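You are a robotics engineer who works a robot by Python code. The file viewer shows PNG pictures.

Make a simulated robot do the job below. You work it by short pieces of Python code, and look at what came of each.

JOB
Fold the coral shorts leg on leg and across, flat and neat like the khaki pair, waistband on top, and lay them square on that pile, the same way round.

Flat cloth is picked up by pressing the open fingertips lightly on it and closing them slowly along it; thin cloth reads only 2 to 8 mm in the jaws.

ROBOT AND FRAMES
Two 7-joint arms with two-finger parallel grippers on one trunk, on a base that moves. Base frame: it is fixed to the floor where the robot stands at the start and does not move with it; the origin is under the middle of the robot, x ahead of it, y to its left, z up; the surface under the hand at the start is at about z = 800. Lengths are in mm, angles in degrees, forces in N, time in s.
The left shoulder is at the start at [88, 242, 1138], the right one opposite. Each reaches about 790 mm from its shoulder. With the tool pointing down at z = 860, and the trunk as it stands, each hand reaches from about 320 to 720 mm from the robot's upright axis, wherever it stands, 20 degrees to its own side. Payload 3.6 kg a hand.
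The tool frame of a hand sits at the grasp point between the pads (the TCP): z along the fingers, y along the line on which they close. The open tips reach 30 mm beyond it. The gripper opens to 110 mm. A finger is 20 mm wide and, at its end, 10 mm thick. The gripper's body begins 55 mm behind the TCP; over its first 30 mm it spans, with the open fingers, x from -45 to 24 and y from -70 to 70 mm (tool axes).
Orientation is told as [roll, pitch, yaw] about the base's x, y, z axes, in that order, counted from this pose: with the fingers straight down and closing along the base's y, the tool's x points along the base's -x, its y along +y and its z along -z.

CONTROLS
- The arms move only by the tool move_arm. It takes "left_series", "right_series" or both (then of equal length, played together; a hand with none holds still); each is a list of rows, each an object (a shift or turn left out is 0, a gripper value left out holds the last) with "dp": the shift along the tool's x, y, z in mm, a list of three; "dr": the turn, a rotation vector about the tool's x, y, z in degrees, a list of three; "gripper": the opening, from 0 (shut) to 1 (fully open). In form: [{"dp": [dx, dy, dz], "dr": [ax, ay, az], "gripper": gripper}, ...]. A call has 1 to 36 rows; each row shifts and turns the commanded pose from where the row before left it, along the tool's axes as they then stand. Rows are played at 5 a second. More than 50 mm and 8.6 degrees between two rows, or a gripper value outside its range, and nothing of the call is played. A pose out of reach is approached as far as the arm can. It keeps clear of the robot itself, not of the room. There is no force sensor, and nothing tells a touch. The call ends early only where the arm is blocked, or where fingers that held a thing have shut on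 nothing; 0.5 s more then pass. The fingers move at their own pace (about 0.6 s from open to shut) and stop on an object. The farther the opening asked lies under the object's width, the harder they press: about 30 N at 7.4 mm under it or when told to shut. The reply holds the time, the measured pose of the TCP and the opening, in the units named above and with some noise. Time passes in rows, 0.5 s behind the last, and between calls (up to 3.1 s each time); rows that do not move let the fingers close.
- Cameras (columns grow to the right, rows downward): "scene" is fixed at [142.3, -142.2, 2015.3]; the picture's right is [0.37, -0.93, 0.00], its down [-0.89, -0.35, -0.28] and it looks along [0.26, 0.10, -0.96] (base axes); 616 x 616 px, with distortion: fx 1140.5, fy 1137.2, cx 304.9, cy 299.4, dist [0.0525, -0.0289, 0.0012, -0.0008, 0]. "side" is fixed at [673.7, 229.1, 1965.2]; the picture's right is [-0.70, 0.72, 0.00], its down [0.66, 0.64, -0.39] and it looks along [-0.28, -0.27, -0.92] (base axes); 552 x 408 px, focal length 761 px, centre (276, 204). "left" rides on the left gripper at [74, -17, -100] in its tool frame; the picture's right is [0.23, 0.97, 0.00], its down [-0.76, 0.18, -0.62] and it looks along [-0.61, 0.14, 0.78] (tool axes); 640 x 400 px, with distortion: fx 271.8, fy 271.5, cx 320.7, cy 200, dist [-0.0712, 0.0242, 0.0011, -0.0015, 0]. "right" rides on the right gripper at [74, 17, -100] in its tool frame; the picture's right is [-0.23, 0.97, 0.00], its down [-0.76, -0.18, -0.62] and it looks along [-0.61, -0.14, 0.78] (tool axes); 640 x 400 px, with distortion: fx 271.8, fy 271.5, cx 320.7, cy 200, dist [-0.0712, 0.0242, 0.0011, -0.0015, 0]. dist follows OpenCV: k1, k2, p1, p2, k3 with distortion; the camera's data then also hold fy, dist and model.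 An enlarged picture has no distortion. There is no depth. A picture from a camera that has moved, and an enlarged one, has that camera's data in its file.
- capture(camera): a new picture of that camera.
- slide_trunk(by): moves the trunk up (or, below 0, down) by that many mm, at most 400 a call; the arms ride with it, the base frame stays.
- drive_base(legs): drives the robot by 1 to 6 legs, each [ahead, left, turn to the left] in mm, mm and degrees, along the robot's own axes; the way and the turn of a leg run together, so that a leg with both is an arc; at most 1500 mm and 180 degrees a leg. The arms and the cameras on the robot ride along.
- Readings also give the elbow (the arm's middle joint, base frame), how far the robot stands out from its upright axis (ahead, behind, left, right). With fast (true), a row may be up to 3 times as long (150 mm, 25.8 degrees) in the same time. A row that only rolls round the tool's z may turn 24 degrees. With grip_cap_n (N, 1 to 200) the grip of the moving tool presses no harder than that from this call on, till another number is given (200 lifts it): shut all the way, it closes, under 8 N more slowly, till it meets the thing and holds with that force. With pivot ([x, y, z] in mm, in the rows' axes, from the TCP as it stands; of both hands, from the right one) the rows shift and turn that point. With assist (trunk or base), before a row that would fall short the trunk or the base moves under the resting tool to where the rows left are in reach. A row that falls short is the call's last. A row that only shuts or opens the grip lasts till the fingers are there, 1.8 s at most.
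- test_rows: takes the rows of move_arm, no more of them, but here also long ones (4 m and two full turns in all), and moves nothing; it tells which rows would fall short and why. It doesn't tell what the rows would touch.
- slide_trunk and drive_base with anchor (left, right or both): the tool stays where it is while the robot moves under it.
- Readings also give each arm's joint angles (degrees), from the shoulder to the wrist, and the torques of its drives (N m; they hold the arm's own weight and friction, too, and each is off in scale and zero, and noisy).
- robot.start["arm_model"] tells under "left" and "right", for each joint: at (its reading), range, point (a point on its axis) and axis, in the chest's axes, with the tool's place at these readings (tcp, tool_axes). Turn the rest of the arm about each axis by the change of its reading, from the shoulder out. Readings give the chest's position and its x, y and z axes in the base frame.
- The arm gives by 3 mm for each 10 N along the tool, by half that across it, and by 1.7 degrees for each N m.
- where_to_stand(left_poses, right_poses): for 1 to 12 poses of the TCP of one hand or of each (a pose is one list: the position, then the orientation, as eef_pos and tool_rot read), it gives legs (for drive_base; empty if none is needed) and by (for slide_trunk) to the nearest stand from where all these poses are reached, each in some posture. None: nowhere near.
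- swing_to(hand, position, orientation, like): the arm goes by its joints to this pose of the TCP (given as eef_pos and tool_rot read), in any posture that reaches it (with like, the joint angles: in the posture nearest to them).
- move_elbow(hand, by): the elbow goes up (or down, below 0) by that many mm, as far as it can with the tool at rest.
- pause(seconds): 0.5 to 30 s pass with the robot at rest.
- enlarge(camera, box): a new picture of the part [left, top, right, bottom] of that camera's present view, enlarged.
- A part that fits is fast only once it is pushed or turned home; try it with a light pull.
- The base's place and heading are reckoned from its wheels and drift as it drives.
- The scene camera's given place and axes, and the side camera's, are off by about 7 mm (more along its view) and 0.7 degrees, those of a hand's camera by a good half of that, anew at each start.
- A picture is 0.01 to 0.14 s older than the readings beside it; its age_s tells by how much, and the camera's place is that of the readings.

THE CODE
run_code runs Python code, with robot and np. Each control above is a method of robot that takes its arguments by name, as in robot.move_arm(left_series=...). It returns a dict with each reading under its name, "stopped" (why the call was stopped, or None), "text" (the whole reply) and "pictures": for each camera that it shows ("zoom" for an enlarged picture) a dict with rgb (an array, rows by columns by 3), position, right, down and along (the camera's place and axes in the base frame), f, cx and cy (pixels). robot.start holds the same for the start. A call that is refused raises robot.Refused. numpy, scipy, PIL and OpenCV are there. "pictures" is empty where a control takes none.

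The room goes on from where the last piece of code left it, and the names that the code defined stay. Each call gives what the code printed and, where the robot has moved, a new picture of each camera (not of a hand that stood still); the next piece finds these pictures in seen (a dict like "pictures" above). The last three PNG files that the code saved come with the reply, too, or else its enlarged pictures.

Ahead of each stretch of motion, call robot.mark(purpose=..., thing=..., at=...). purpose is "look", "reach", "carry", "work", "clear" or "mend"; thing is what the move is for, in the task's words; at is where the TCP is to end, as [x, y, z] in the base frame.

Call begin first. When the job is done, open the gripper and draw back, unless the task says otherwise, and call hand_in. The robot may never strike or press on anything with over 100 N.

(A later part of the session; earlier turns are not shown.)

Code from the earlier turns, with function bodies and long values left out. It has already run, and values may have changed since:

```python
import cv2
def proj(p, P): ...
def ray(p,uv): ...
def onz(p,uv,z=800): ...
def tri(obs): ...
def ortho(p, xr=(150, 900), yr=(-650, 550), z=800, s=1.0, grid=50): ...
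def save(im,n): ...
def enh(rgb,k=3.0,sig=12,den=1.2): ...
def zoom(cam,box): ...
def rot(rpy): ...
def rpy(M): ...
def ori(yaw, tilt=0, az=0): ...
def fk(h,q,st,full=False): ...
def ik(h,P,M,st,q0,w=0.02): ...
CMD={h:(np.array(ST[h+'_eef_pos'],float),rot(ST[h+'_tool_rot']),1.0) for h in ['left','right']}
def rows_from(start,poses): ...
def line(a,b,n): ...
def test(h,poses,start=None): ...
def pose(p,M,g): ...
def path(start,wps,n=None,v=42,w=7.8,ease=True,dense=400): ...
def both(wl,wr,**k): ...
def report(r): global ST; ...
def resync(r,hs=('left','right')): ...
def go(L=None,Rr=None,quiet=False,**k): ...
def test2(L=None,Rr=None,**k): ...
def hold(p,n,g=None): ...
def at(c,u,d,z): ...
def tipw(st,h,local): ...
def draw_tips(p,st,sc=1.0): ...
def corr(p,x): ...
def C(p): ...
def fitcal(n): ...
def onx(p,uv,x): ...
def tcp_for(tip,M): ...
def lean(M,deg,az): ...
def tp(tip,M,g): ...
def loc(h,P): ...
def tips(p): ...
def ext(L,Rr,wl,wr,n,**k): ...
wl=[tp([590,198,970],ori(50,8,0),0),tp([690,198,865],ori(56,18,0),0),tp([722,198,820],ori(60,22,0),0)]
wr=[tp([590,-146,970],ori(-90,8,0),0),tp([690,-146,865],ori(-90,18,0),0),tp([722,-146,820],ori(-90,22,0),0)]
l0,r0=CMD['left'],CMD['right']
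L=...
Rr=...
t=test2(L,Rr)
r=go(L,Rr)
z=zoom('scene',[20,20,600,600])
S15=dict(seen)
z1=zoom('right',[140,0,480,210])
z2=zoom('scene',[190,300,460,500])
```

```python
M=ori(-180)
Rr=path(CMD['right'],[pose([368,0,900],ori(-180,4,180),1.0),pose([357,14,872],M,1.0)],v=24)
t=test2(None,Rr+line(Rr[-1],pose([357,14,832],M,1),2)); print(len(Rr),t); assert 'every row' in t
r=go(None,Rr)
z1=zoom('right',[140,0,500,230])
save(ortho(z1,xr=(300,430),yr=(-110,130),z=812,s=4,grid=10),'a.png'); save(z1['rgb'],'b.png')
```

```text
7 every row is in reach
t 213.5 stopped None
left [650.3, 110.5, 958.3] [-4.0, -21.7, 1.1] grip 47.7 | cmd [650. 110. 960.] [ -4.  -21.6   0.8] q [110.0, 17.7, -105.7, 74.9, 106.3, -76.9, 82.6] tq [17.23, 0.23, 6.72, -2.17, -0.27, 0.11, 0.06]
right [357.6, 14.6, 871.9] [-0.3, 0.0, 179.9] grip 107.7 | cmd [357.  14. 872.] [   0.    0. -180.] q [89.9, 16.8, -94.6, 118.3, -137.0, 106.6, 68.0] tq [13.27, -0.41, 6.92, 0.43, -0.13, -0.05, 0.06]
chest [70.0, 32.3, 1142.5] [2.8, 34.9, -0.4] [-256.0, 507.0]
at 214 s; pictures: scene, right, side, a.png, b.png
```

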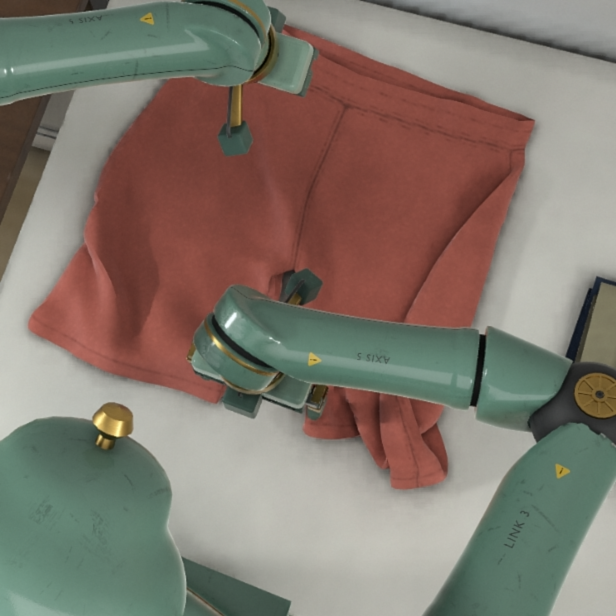

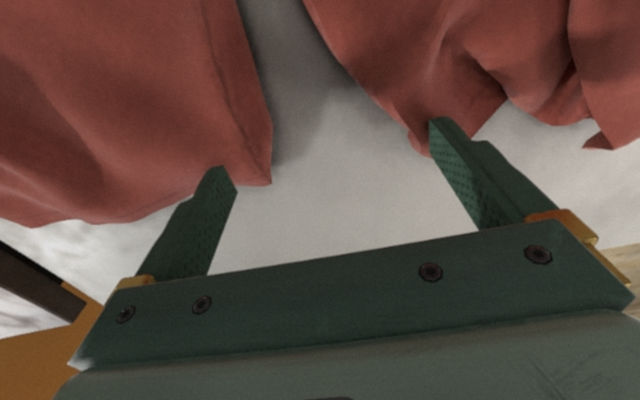

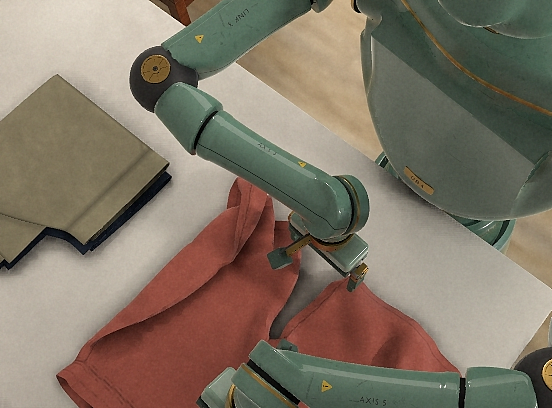

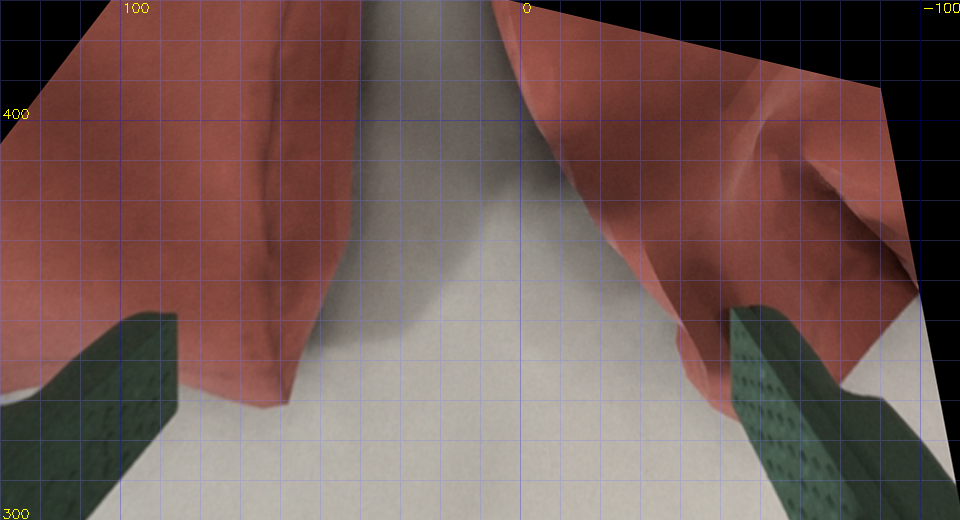

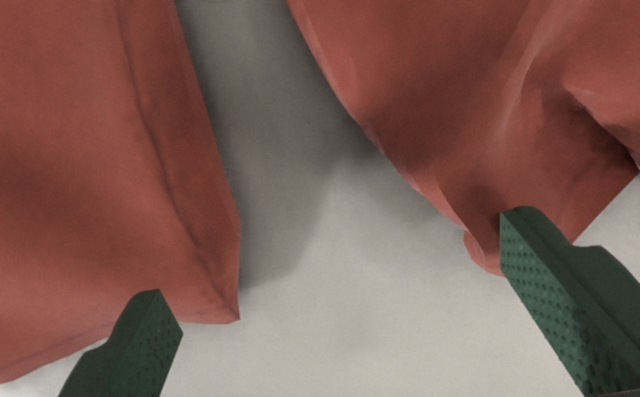

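```python
M0=ori(-180)
def fpose(x,yf,zf,gap,phi):
    M=lean(M0,phi,90); c=np.array([x,yf,zf])+gap/2*np.array([0,np.cos(np.radians(phi)),np.sin(np.radians(phi))])
    return pose(tcp_for(c,M),M,min(1.0,gap/108.0))
Rr=[fpose(358,-46,838,108,5),fpose(359,-52,830,108,10),fpose(359,-53,816,108,11),fpose(359,-53,807,108,11),fpose(359,-53,803.5,108,11)]
Rr+=[fpose(359-2*t,-53+47*t,803.5,108-30*t,11+4*t) for t in (0.1,0.3,0.52,0.74,0.92,1.0)]
t=test2(None,Rr); print(len(Rr),t); assert 'every row' in t
robot.mark(purpose='work',thing='coral shorts: bring the inner hem corners together',at=[357,30,835])
r=go(None,Rr)
z1=zoom('right',[140,0,500,230])
save(ortho(z1,xr=(300,430),yr=(-90,150),z=808,s=4,grid=10),'a.png'); save(z1['rgb'],'b.png')
```

```text
11 every row is in reach
t 216.0 stopped None
left [650.0, 109.9, 958.8] [-4.0, -21.7, 1.1] grip 47.7 | cmd [650. 110. 960.] [ -4.  -21.6   0.8] q [110.0, 17.6, -105.6, 74.8, 106.3, -77.0, 82.6] tq [17.4, 0.06, 6.78, -2.16, -0.25, 0.13, 0.0]
right [358.8, 23.6, 845.6] [-14.2, 0.0, 179.6] grip 77.7 | cmd [357.   23.9 842.6] [-15.   0. 180.] q [78.7, 24.2, -89.8, 121.1, -141.8, 94.1, 68.3] tq [9.98, -0.96, 4.45, 0.42, -0.16, -0.5, 0.05]
chest [69.5, 32.3, 1142.5] [2.8, 34.9, -0.4] [-256.0, 507.0]
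at 216 s; pictures: scene, right, side, a.png, b.png
```

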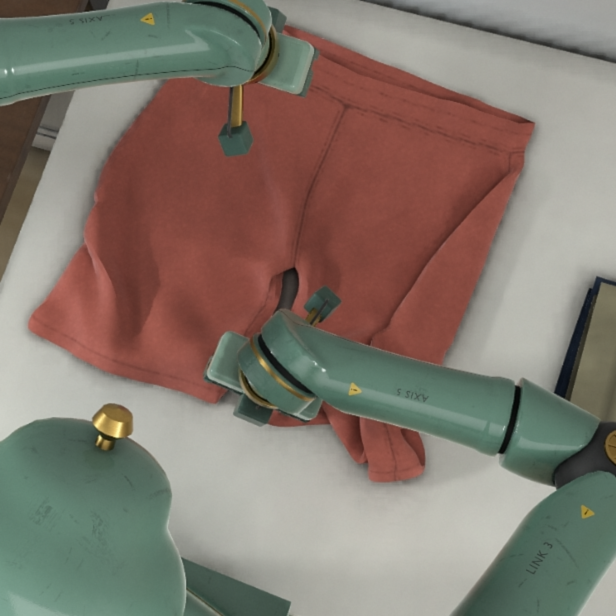

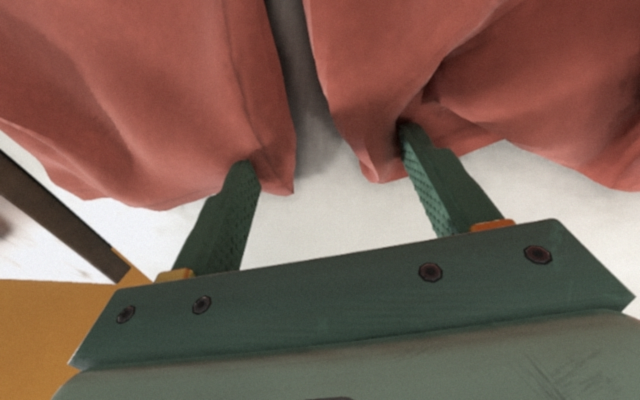

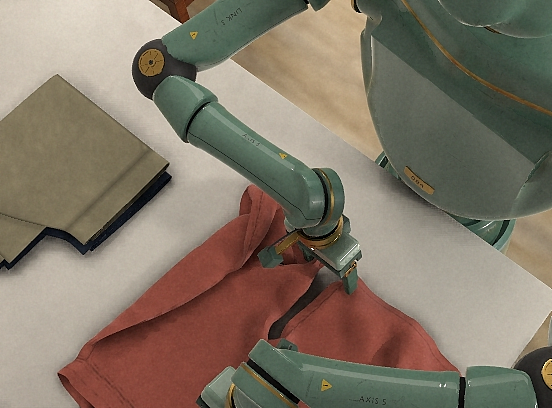

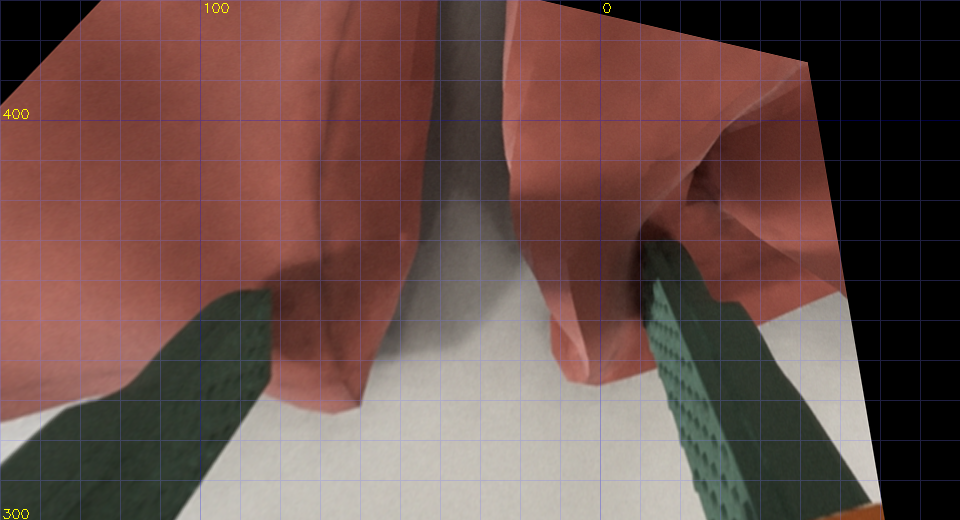

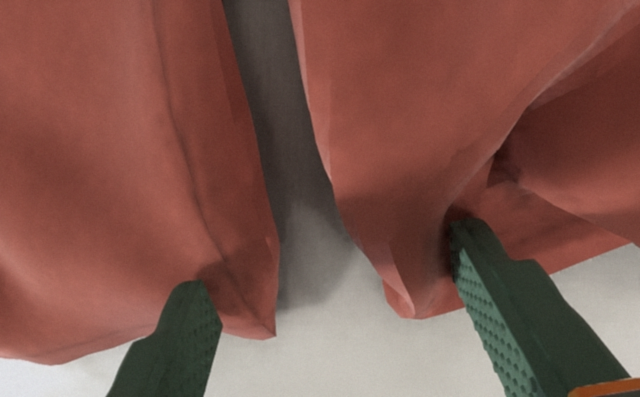

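```python
Rr=[fpose(355,-6,803.3,81,10),fpose(353,-6,803,84,5),fpose(353,-6,802.2,84,0)]
c=Rr[-1][0].copy(); print(c)
Rr+=[pose(c,M0,g/108) for g in (76,66,56,47,38,30,22,14,7,0,0)]
t=test2(None,Rr); print(len(Rr),t); assert 'every row' in t
robot.mark(purpose='reach',thing='coral shorts: both inner hem corners',at=[353,36,833])
r=go(None,Rr)
z1=zoom('right',[220,50,440,220])
```

```text
[353.   36.  832.2]
14 every row is in reach
t 224.6 stopped None
left [650.0, 110.1, 958.9] [-4.0, -21.7, 1.2] grip 47.7 | cmd [650. 110. 960.] [ -4.  -21.6   0.8] q [110.0, 17.7, -105.6, 74.8, 106.3, -77.0, 82.6] tq [17.47, -0.35, 6.68, -2.21, -0.25, 0.11, 0.05]
right [354.6, 37.7, 836.0] [-0.2, 0.3, 179.9] grip 7.6 | cmd [353.   36.  832.2] [   0.    0. -180.] q [85.0, 12.4, -96.7, 113.1, -141.9, 105.2, 68.8] tq [10.27, -0.38, 3.99, 0.3, 0.15, 0.16, -0.06]
chest [69.5, 32.4, 1142.5] [2.8, 34.9, -0.4] [-256.0, 507.0]
at 225 s; pictures: scene, right, side, 243_zoom.png
```

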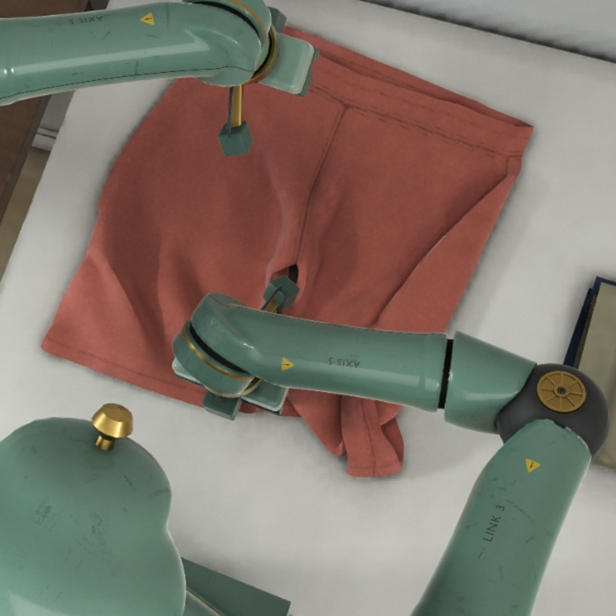

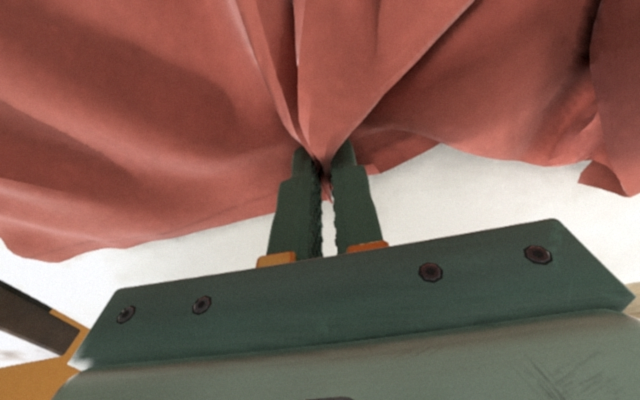

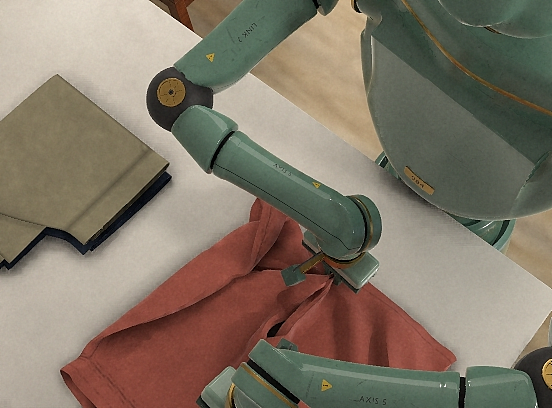

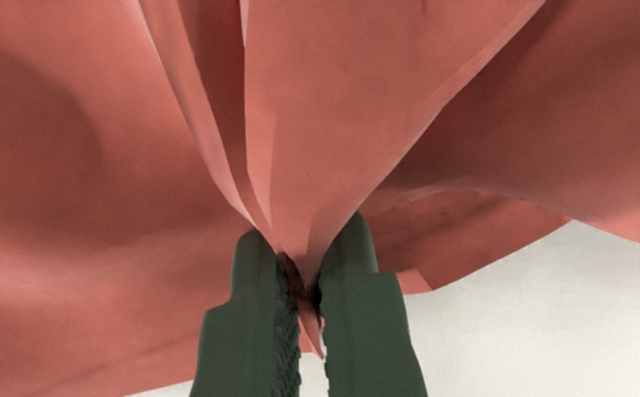

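```python
wl=[tp([668,70,905],ori(-90,22,-5),0.44),tp([676,32,862],ori(-180,22,0),0.42)]
L=path(CMD['left'],wl,n=24)
Rr=path(CMD['right'],[pose([345,37,846],ori(-180,2,180),0),pose([305,38,850],ori(-180,8,180),0)],n=9); Rr+=hold(Rr[-1],len(L)-len(Rr))
print(max(np.linalg.norm(x['dr']) for x in rows_from(CMD['left'],L)))
t=test2(L,Rr); print(len(L),t); assert 'every row' in t
robot.mark(purpose='reach',thing='coral shorts: middle of the waistband',at=[666,30,831])
r=go(L,Rr)
z1=zoom('left',[0,0,640,260])
save(ortho(seen['left'] if False else robot.capture(camera='left')['pictures']['left'],xr=(560,780),yr=(-200,260),z=802,s=2.4,grid=10),'a.png')
z=zoom('scene',[20,20,600,600]); save(ortho(C(z),xr=(200,800),yr=(-330,350),z=806,s=1.5,grid=50),'b.png')
```

```text
8.033677254103772
24 every row is in reach
t 229.9 stopped None
left [665.7, 32.2, 887.9] [0.0, 22.1, -180.0] grip 47.7 | cmd [664.8  32.  889.8] [  0.  22. 180.] q [95.5, 0.2, -96.1, 53.2, 93.9, -82.1, -98.1] tq [17.74, -1.52, 5.61, -0.9, -0.25, 0.13, 0.0]
right [305.9, 39.3, 849.7] [-0.2, -8.0, 179.8] grip 4.3 | cmd [305.  38. 850.] [ -0.  -8. 180.] q [83.0, 11.8, -93.9, 117.4, -136.2, 108.2, 71.3] tq [12.18, -1.44, 6.27, 1.23, 0.2, 0.12, 0.03]
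chest [70.1, 32.5, 1142.1] [2.8, 34.9, -0.4] [-256.0, 507.0]
at 230 s; pictures: scene, right, left, side, a.png, b.png
```

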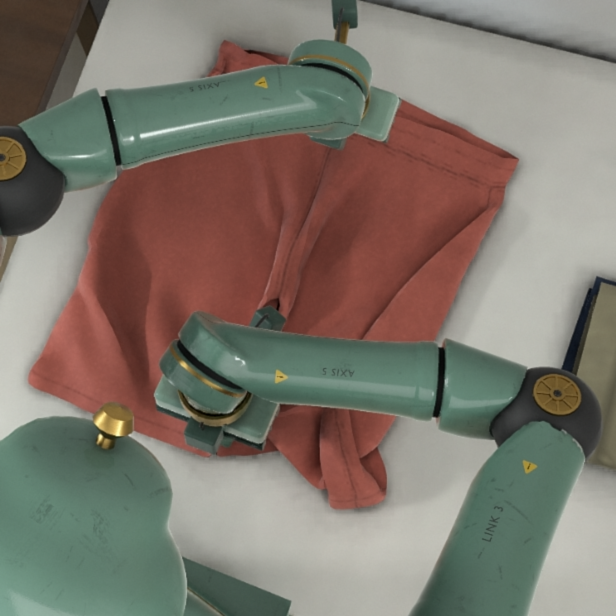

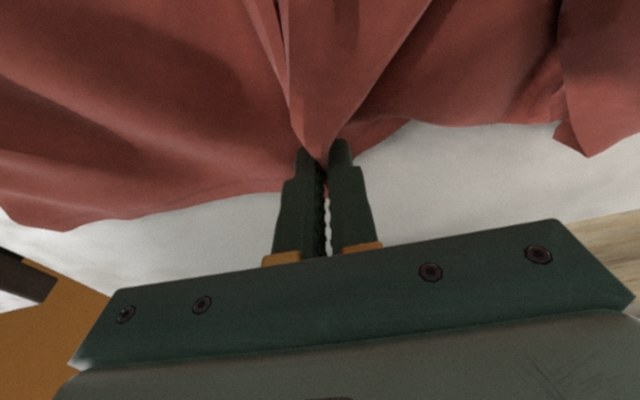

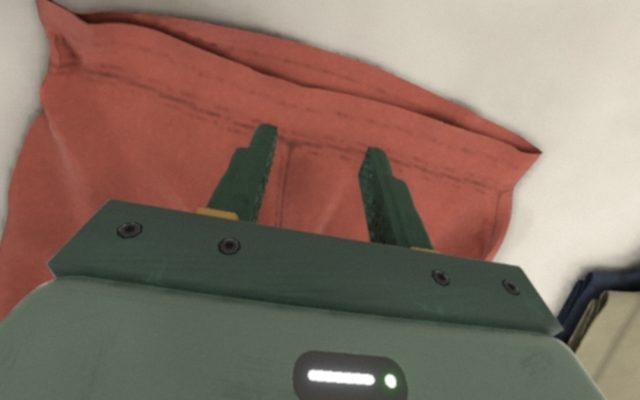

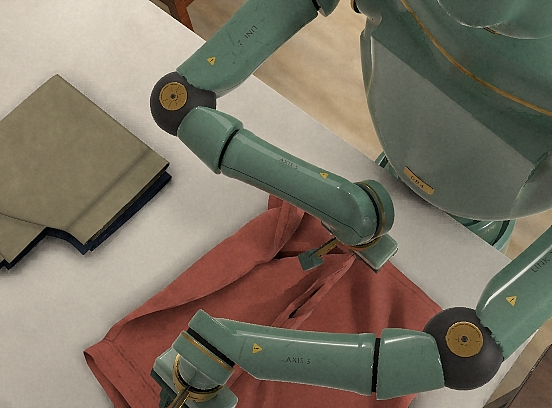

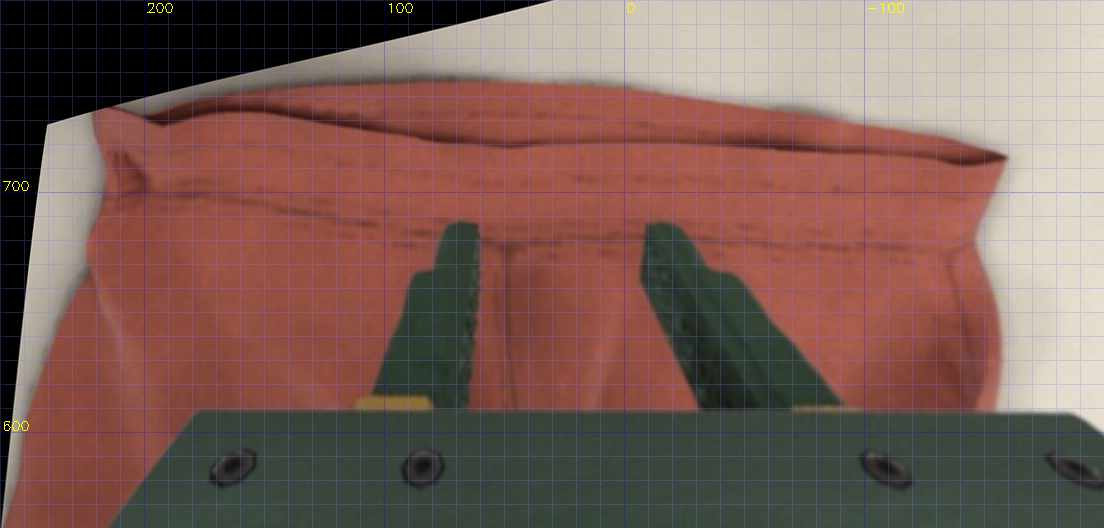

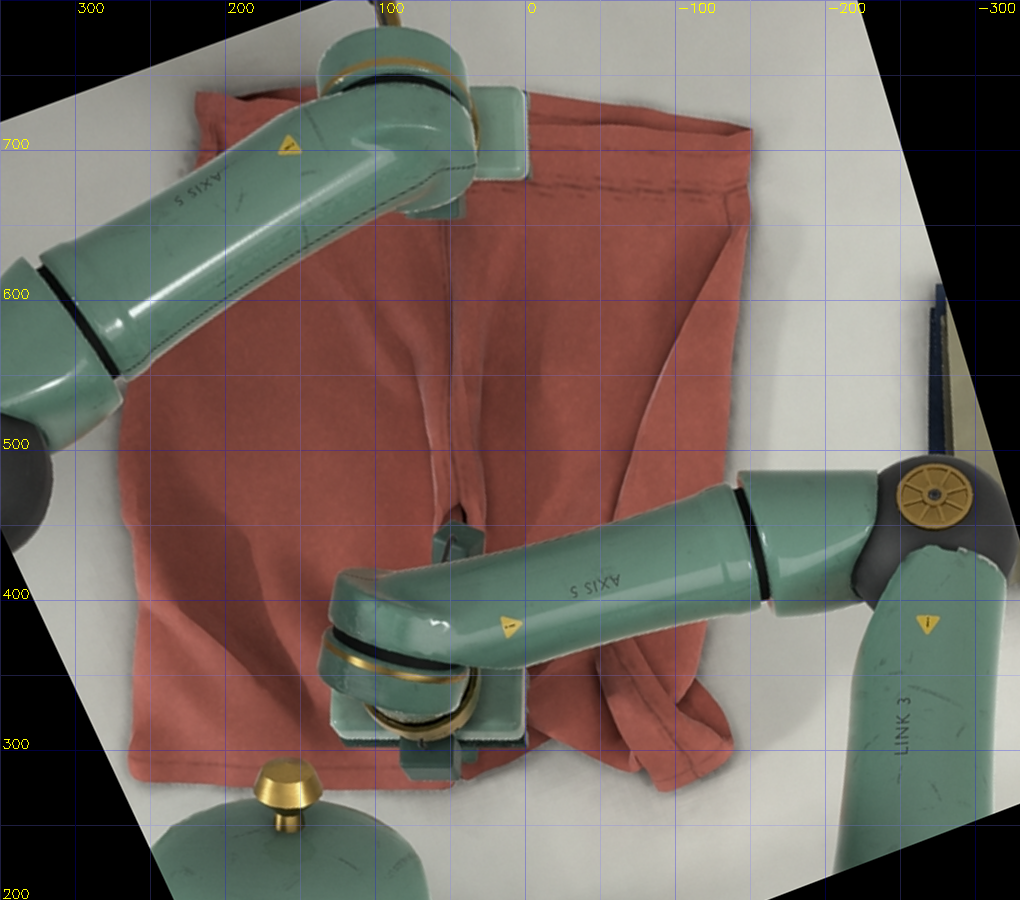

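```python
M=ori(-180,28,0)
L=path(CMD['left'],[tp([704,31,832],ori(-180,27,0),0.43),tp([711,31,814],M,0.43)],v=18)
L+=line(L[-1],tp([711,31,804],M,0.43),2)
e=L[-1]; L+=[pose(e[0],M,g) for g in (0.43,0.36,0.29,0.22,0.15,0.08,0,0)]
t=test2(L,None); print(len(L),t); assert 'every row' in t
r=go(L,None)
z1=zoom('left',[180,20,460,220])
```

```text
15 every row is in reach
t 234.5 stopped None
left [698.2, 31.0, 831.8] [0.1, 28.1, -179.7] grip 5.2 | cmd [696.9  31.  830.5] [  0.  28. 180.] q [88.4, -6.9, -97.3, 36.1, 82.8, -67.9, -107.6] tq [14.75, -1.8, 2.79, -0.6, 0.12, 0.09, 0.07]
right [305.8, 38.9, 850.3] [-0.2, -8.0, 179.8] grip 4.3 | cmd [305.  38. 850.] [ -0.  -8. 180.] q [83.0, 11.8, -93.9, 117.4, -136.1, 108.3, 71.2] tq [12.27, -1.3, 6.41, 1.38, 0.19, 0.07, 0.01]
chest [69.5, 32.4, 1142.2] [2.8, 34.9, -0.4] [-256.0, 507.0]
at 235 s; pictures: scene, left, side, 253_zoom.png
```

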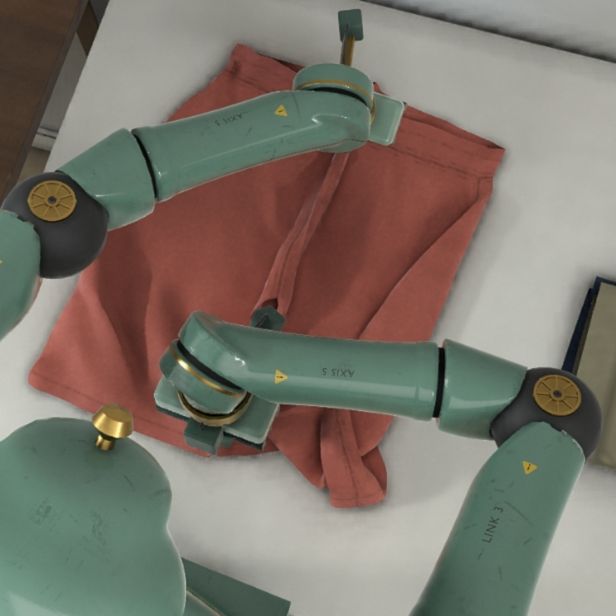

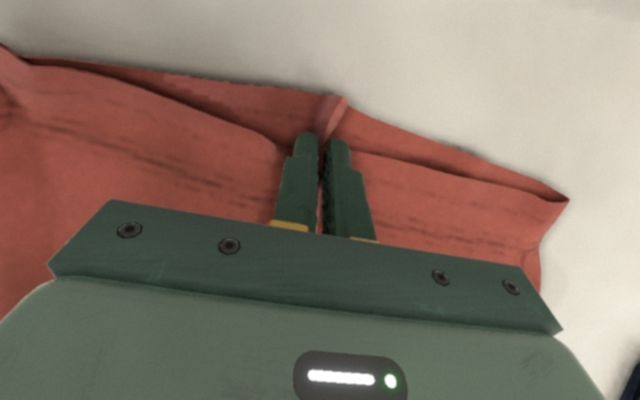

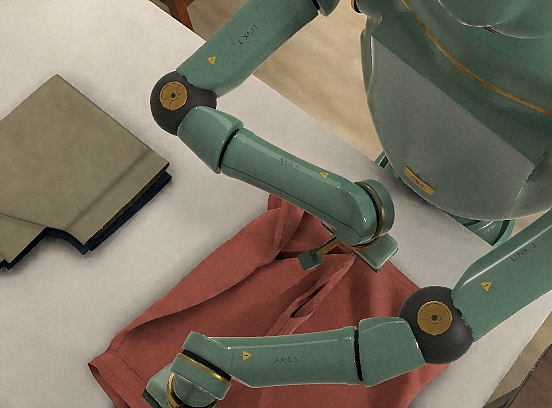

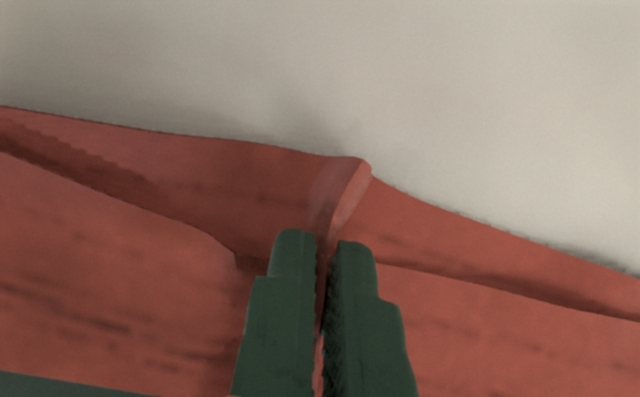

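```python
def cl(cx,cy,z,th,tl=28,tr=8,half=204,fl=0,fr=0,zr=0):
    u=np.array([np.cos(np.radians(th)),np.sin(np.radians(th))]); c=np.array([cx,cy])
    return tp([*(c+half*u),z],lean(ori(-180+th,tl,th),fl,th-90),0), tp([*(c-half*u),z+zr],lean(ori(-180+th,tr,180+th),fr,th-90),0)
W=[cl(508,35,850,-1,zr=6),cl(522,36,985,18),cl(545,39,1100,54,24),cl(570,41,1170,90,20,6)]
L,Rr=both([w[0] for w in W],[w[1] for w in W],n=24)
print([round(float(np.linalg.norm(tips(a)-tips(b)))) for a,b in zip(L,Rr)])
t=test2(L,Rr); print(len(L),t); assert 'every row' in t
robot.mark(purpose='work',thing='coral shorts: fold leg on leg',at=[570,235,1198])
r=go(L,Rr)
```

```text
[410, 408, 406, 404, 403, 403, 405, 407, 408, 407, 406, 406, 407, 408, 408, 407, 405, 404, 404, 404, 405, 406, 407, 408]
24 left hand would fall short: row 23, 24 (row 23: joint 5 at its end (1 is at the shoulder); short by 5.0 mm and 1.0 degrees; another posture of the arm reaches the last pose; with assist the robot looks for a place from which the rows are in reach)
Traceback (most recent call last):
  File "code78", line 8, in <module>
    t=test2(L,Rr); print(len(L),t); assert 'every row' in t
                                           ^^^^^^^^^^^^^^^^
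AssertionError
at 235 s; pictures: scene, side
```

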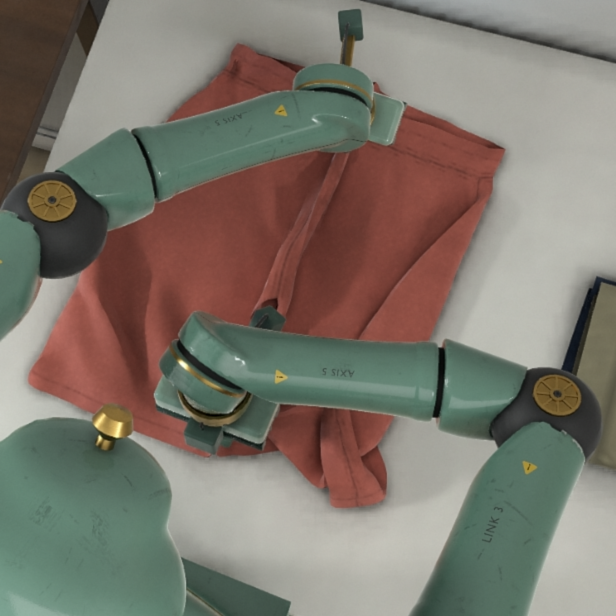

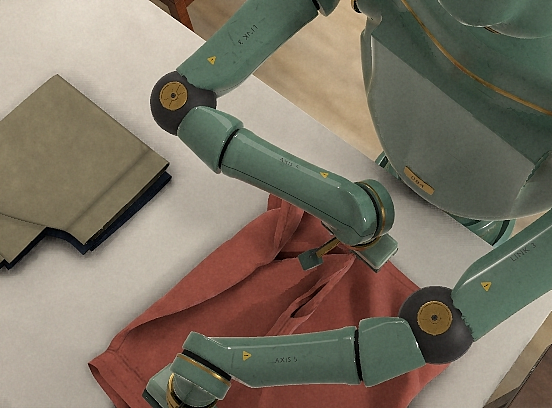

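```python
W=[cl(508,35,850,-1,zr=6),cl(522,36,985,18),cl(548,39,1098,54,22,8,204,6,4),cl(590,41,1165,90,14,6,204,14,10)]
L,Rr=both([w[0] for w in W],[w[1] for w in W],n=24)
print([round(float(np.linalg.norm(tips(a)-tips(b)))) for a,b in zip(L,Rr)])
t=test2(L,Rr); print(len(L),t); assert 'every row' in t
robot.mark(purpose='work',thing='coral shorts: fold leg on leg',at=[583,238,1193])
r=go(L,Rr)
```

```text
[410, 408, 406, 404, 403, 403, 405, 407, 407, 407, 406, 406, 406, 407, 408, 407, 405, 404, 403, 404, 404, 406, 407, 408]
24 every row is in reach
t 239.8 stopped None
left [583.9, 237.1, 1191.3] [14.4, 13.5, -86.6] grip 5.0 | cmd [ 583.   237.7 1193.2] [ 14.4  13.6 -86.5] q [139.0, 25.4, -108.6, 75.3, 145.3, -122.1, -2.2] tq [15.11, -1.35, 5.42, -4.05, -0.43, -0.48, 0.06]
right [585.9, -161.1, 1192.4] [10.1, -5.6, -91.4] grip 4.3 | cmd [ 584.8 -159.9 1194.4] [ 10.1  -5.9 -91. ] q [137.0, 24.3, -106.2, 69.2, -112.0, 121.0, -89.5] tq [16.35, -0.27, 5.7, -3.27, -0.58, -0.3, 0.0]
chest [69.7, 32.2, 1143.6] [2.8, 34.9, -0.4] [-256.0, 507.0]
at 240 s; pictures: scene, right, left, side
```

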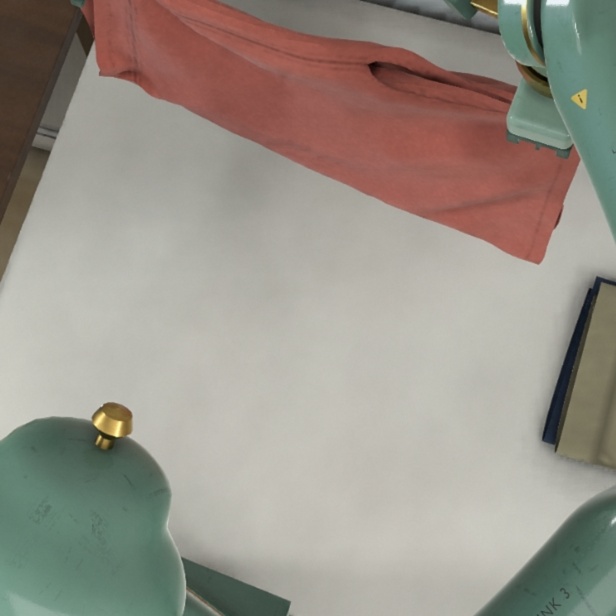

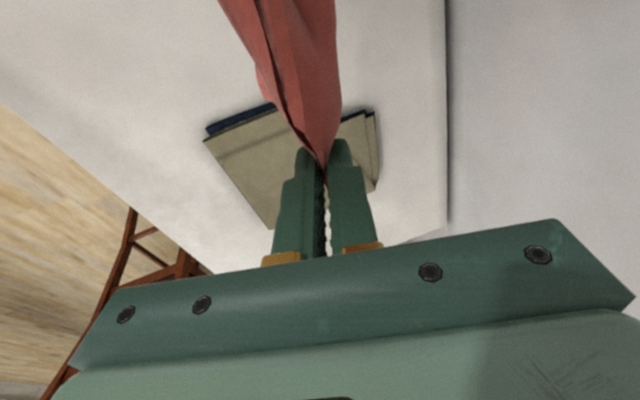

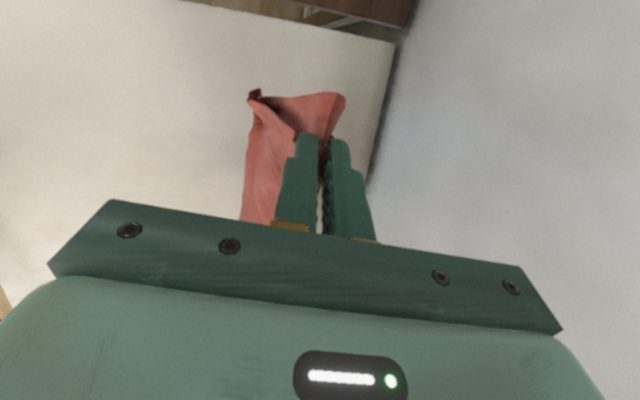

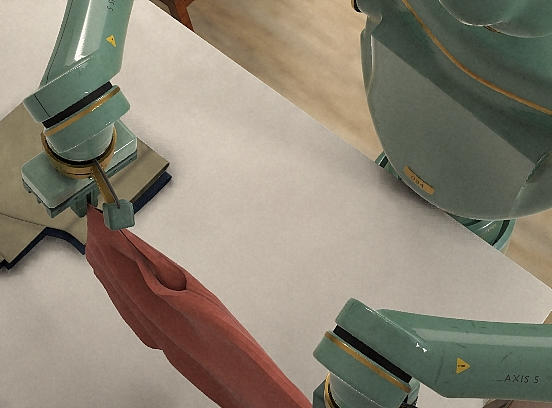

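```python
S16=dict(seen)
za=zoom('scene',[70,0,600,300]); zb=zoom('side',[60,180,330,408]); zc=zoom('left',[210,70,380,230]); zd=zoom('right',[190,0,400,190])
save(cv2.resize(enh(za['rgb'],k=1.5,sig=10,den=0.6),None,fx=1.8,fy=1.8)[:760],'a.png');save(cv2.resize(enh(zb['rgb'],k=1.5,sig=10,den=0.8),None,fx=2,fy=2),'b.png');save(np.vstack([enh(zc['rgb'],k=1.5,sig=10,den=0.8),enh(zd['rgb'],k=1.5,sig=10,den=0.8)]),'c.png')
sc=C(S16['scene'])
for x in (590,570): print(x,onx(sc,[(541,263),(420,217),(300,166),(160,105),(100,76),(372,66)],x).round(0).tolist())
```

```text
590 [[590.0, -210.0, 843.0], [590.0, -73.0, 855.0], [590.0, 64.0, 882.0], [590.0, 221.0, 916.0], [590.0, 285.0, 938.0], [590.0, -8.0, 1150.0]]
570 [[570.0, -207.0, 896.0], [570.0, -76.0, 908.0], [570.0, 55.0, 933.0], [570.0, 204.0, 966.0], [570.0, 266.0, 987.0], [570.0, -14.0, 1189.0]]
at 241 s; pictures: a.png, b.png, c.png
```

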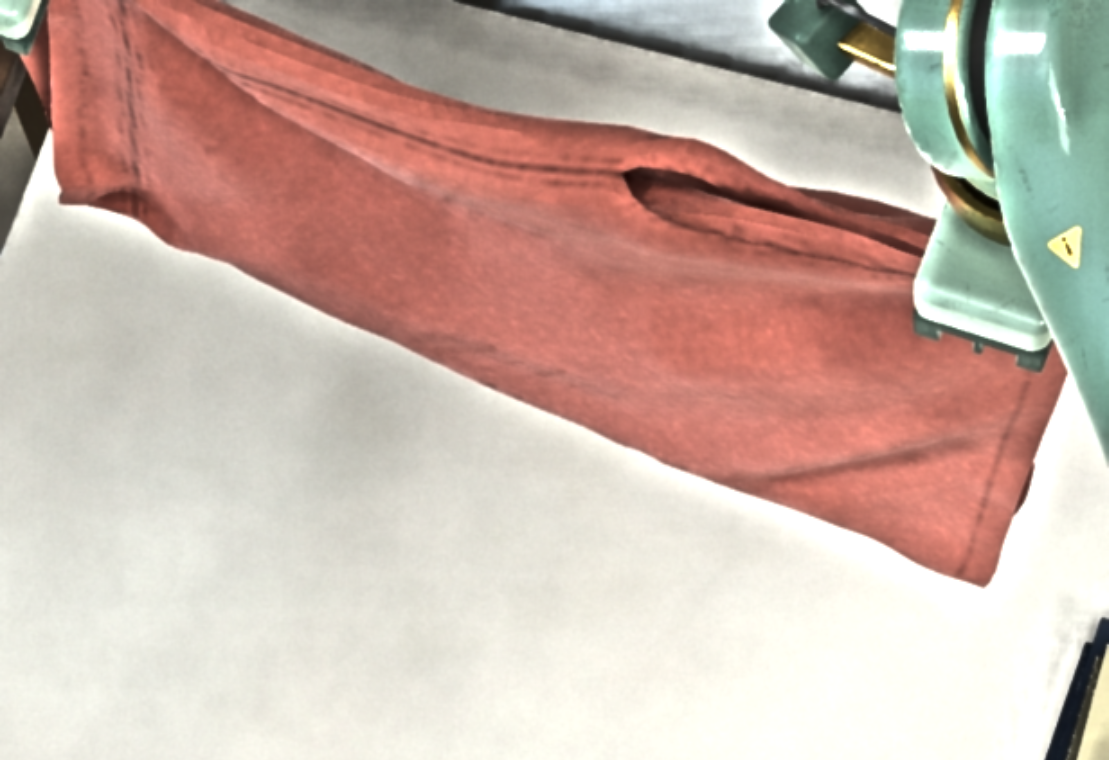

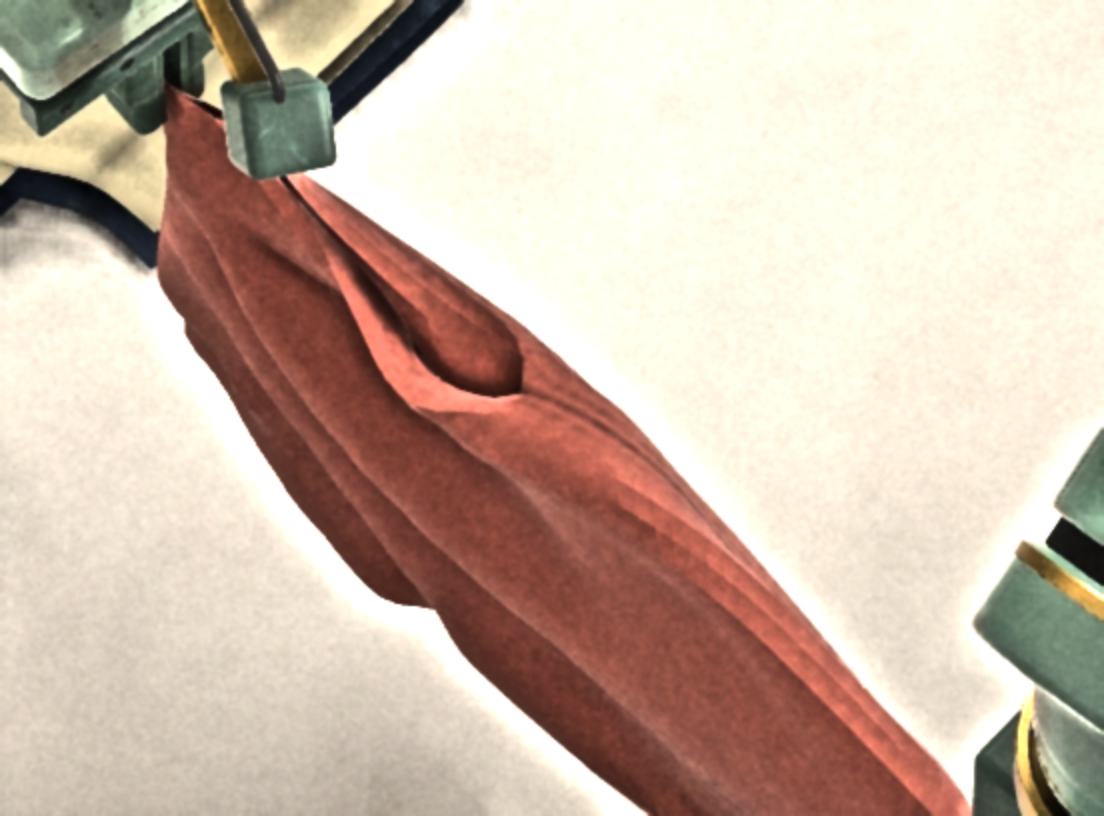

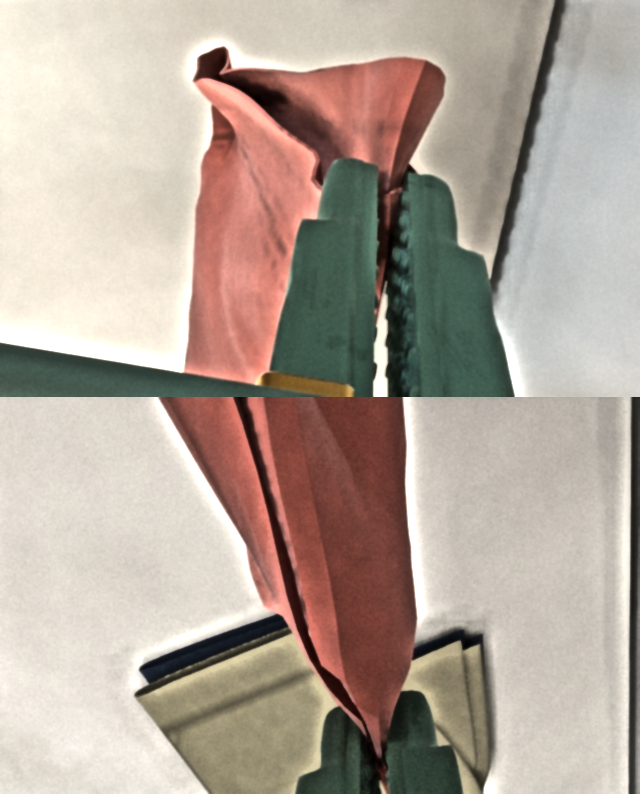

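```python
W=[cl(690,41,1135,90,14,6,203,24,22),cl(680,41,1098,90,14,6,203,24,22)]
L,Rr=both([w[0] for w in W],[w[1] for w in W],n=7)
W=[cl(630,41,1045,90,14,6,203,22,21),cl(520,41,935,90,15,6,203,27,27),cl(452,41,860,90,16,6,203,35,35),cl(425,41,824,90,16,6,203,40,40)]
L,Rr=ext(L,Rr,[w[0] for w in W],[w[1] for w in W],18)
t=test2(L,Rr); print(len(L),t); assert 'every row' in t
robot.mark(purpose='work',thing='coral shorts: lay down leg on leg',at=[406,236,846])
r=go(L,Rr)
z=zoom('scene',[20,20,600,600]); save(ortho(C(z),xr=(330,800),yr=(-300,350),z=808,s=1.7,grid=50),'a.png')
```

```text
25 right hand would fall short: row 23, 24, 25 (row 23: joint 3, 5 at its end (1 is at the shoulder); short by 12.0 mm and 1.0 degrees; another posture of the arm reaches the last pose; with assist the robot looks for a place from which the rows are in reach)
Traceback (most recent call last):
  File "code81", line 6, in <module>
    t=test2(L,Rr); print(len(L),t); assert 'every row' in t
                                           ^^^^^^^^^^^^^^^^
AssertionError
at 241 s; pictures: scene, side
```

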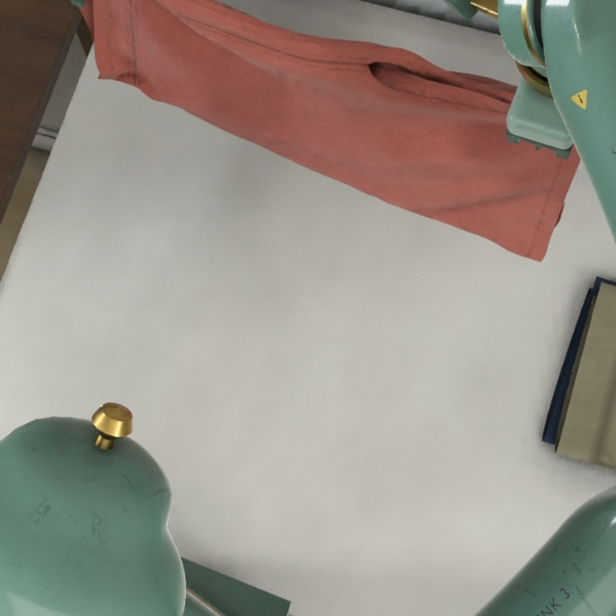

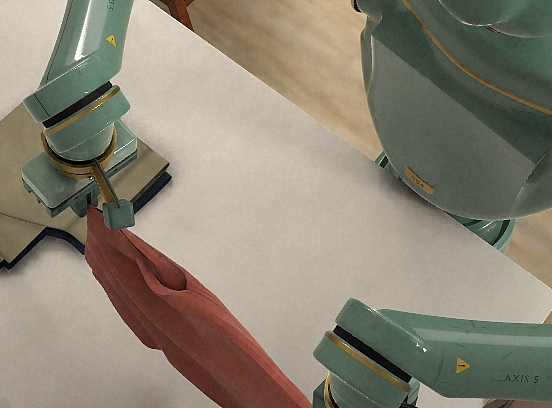

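```python
def plan(fl,fr,tr,xe=425):
    W=[cl(690,41,1135,90,14,6,203,24,22),cl(680,41,1098,90,14,6,203,24,22)]
    L,Rr=both([w[0] for w in W],[w[1] for w in W],n=7)
    W=[cl(630,41,1045,90,14,5,203,22,21),cl(520,41,935,90,15,(5+tr)/2,203,25,(21+fr)/2),cl(xe+27,41,860,90,16,tr,203,fl-4,fr-2),cl(xe,41,824,90,16,tr,203,fl,fr)]
    return ext(L,Rr,[w[0] for w in W],[w[1] for w in W],18)
for fl,fr,tr in [(36,34,0),(36,30,0),(36,26,0),(36,34,-8),(36,40,-10)]:
    L,Rr=plan(fl,fr,tr); print(fl,fr,tr,test2(L,Rr)[:170])
```

```text
36 34 0 right hand would fall short: row 24, 25 (row 24: joint 3, 5 at its end (1 is at the shoulder); short by 22.0 mm and 2.0 degrees; another posture of the arm reaches the la
36 30 0 right hand would fall short: row 25 (row 25: joint 3, 5 at its end (1 is at the shoulder); short by 9.0 mm and 1.0 degrees; another posture of the arm reaches the last po
36 26 0 every row is in reach
36 34 -8 right hand would fall short: row 23, 24, 25 (row 23: joint 5 at its end (1 is at the shoulder); short by 12.0 mm and 1.0 degrees; another posture of the arm reaches the l
36 40 -10 right hand would fall short: row 22, 23, 24, 25 (row 22: joint 5 at its end (1 is at the shoulder); short by 20.0 mm and 2.0 degrees; another posture of the arm reaches t
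at 241 s; pictures: scene, side
```

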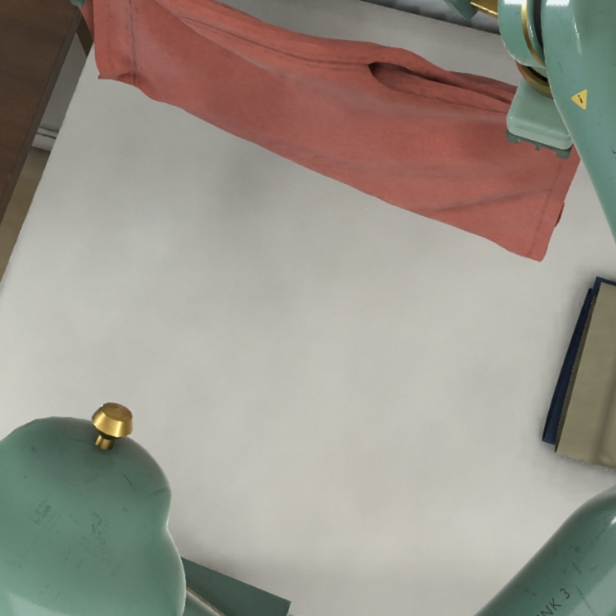

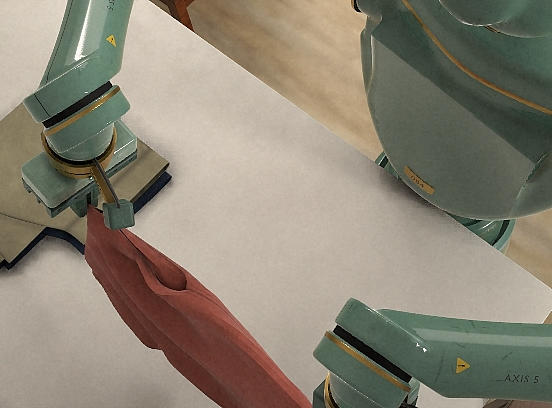

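```python
L,Rr=plan(36,26,0)
robot.mark(purpose='work',thing='coral shorts: lay down leg on leg',at=[408,236,848])
r=go(L,Rr)
z=zoom('scene',[20,20,600,600]); save(ortho(C(z),xr=(330,800),yr=(-300,350),z=808,s=1.7,grid=50),'a.png')
```

```text
t 246.7 stopped None
left [408.5, 235.2, 846.2] [36.9, 13.0, -80.4] grip 5.0 | cmd [408.  235.7 847.3] [ 37.1  12.9 -80.4] q [101.9, 35.3, -127.3, 137.7, 74.1, -116.5, 67.7] tq [11.54, -0.05, 4.62, 1.08, -0.45, -0.51, -0.02]
right [412.4, -160.9, 850.0] [25.9, 0.0, -90.3] grip 4.3 | cmd [ 411.8 -162.   851. ] [ 26.   0. -90.] q [103.8, 48.1, -121.8, 137.5, -163.7, 85.9, -12.9] tq [10.52, -0.37, 4.91, 0.68, -0.36, 0.11, 0.0]
chest [69.9, 32.5, 1142.5] [2.8, 34.9, -0.4] [-256.0, 507.0]
at 247 s; pictures: scene, right, left, side, a.png
```

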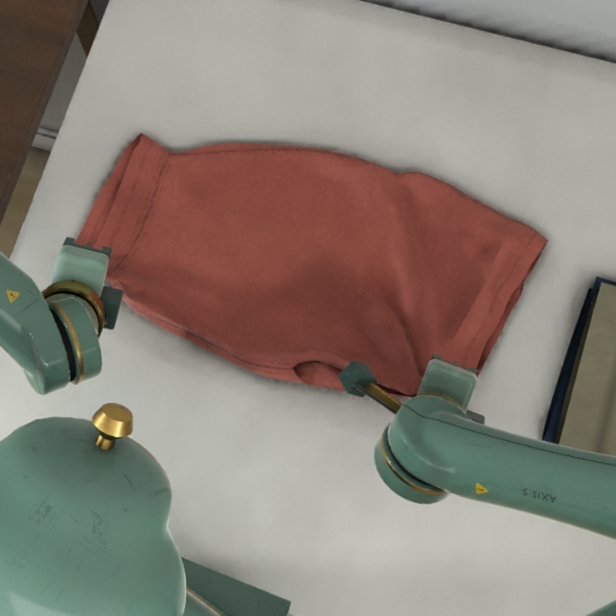

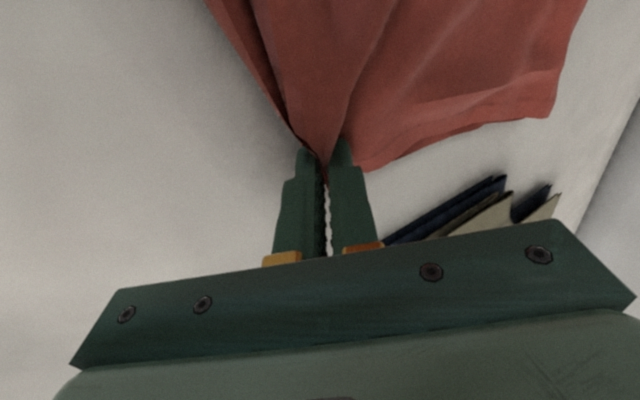

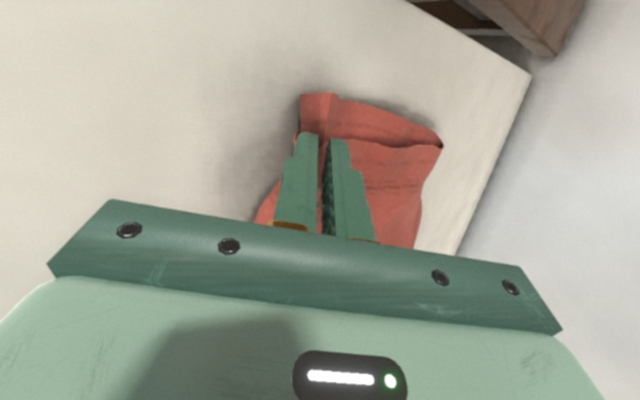

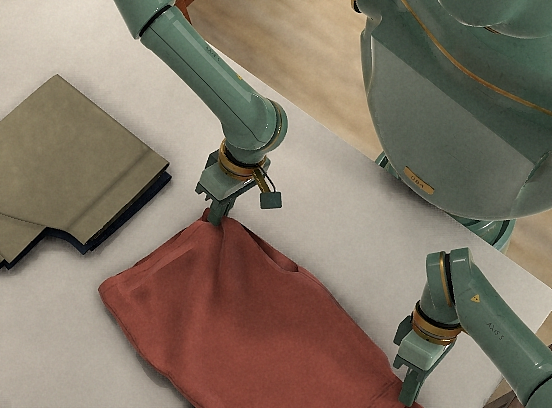

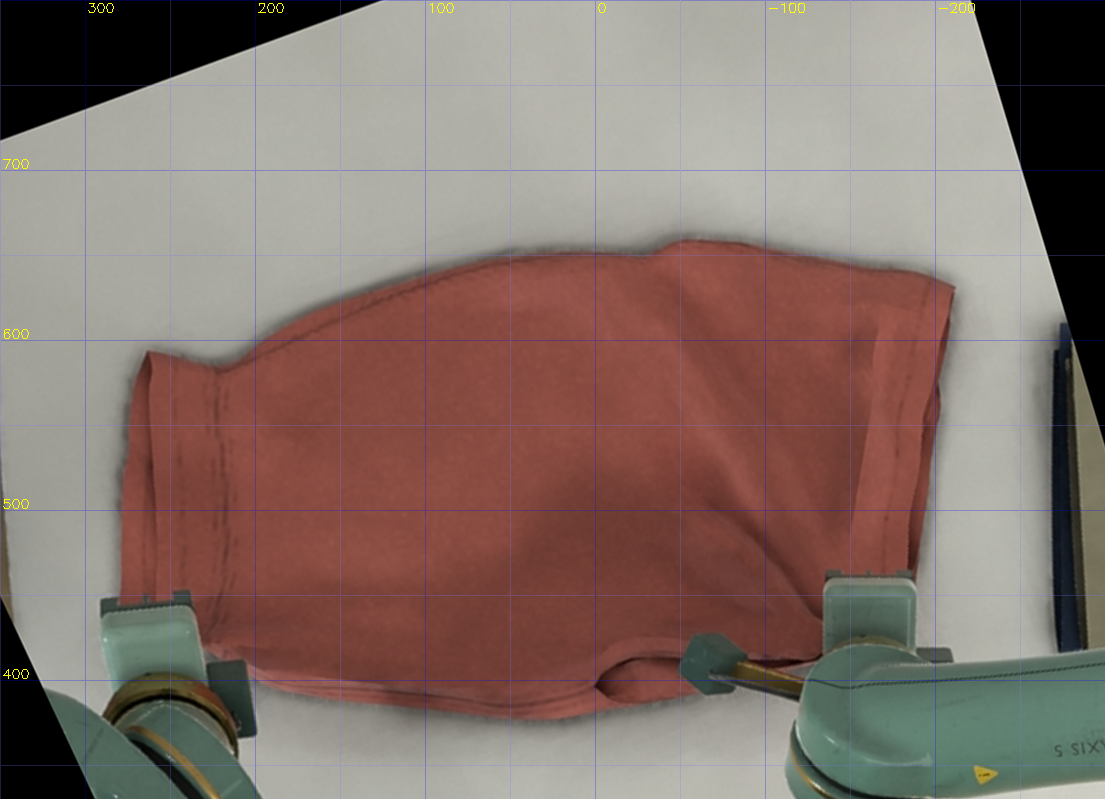

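```python
S17=dict(seen)
za=zoom('scene',[440,200,580,390]); zb=zoom('side',[85,200,260,408]); zc=zoom('right',[330,0,620,190]); zd=zoom('left',[270,70,470,200])
save(cv2.resize(enh(za['rgb'],k=1.5,sig=10,den=0.6),None,fx=1.5,fy=1.5),'a.png');save(cv2.resize(enh(zb['rgb'],k=1.5,sig=10,den=0.8),None,fx=2,fy=2),'b.png');save(np.vstack([enh(zc['rgb'],k=1.5,sig=10,den=0.8),enh(zd['rgb'],k=1.5,sig=10,den=0.8)]),'c.png')
```

```text
at 247 s; pictures: a.png, b.png, c.png
```

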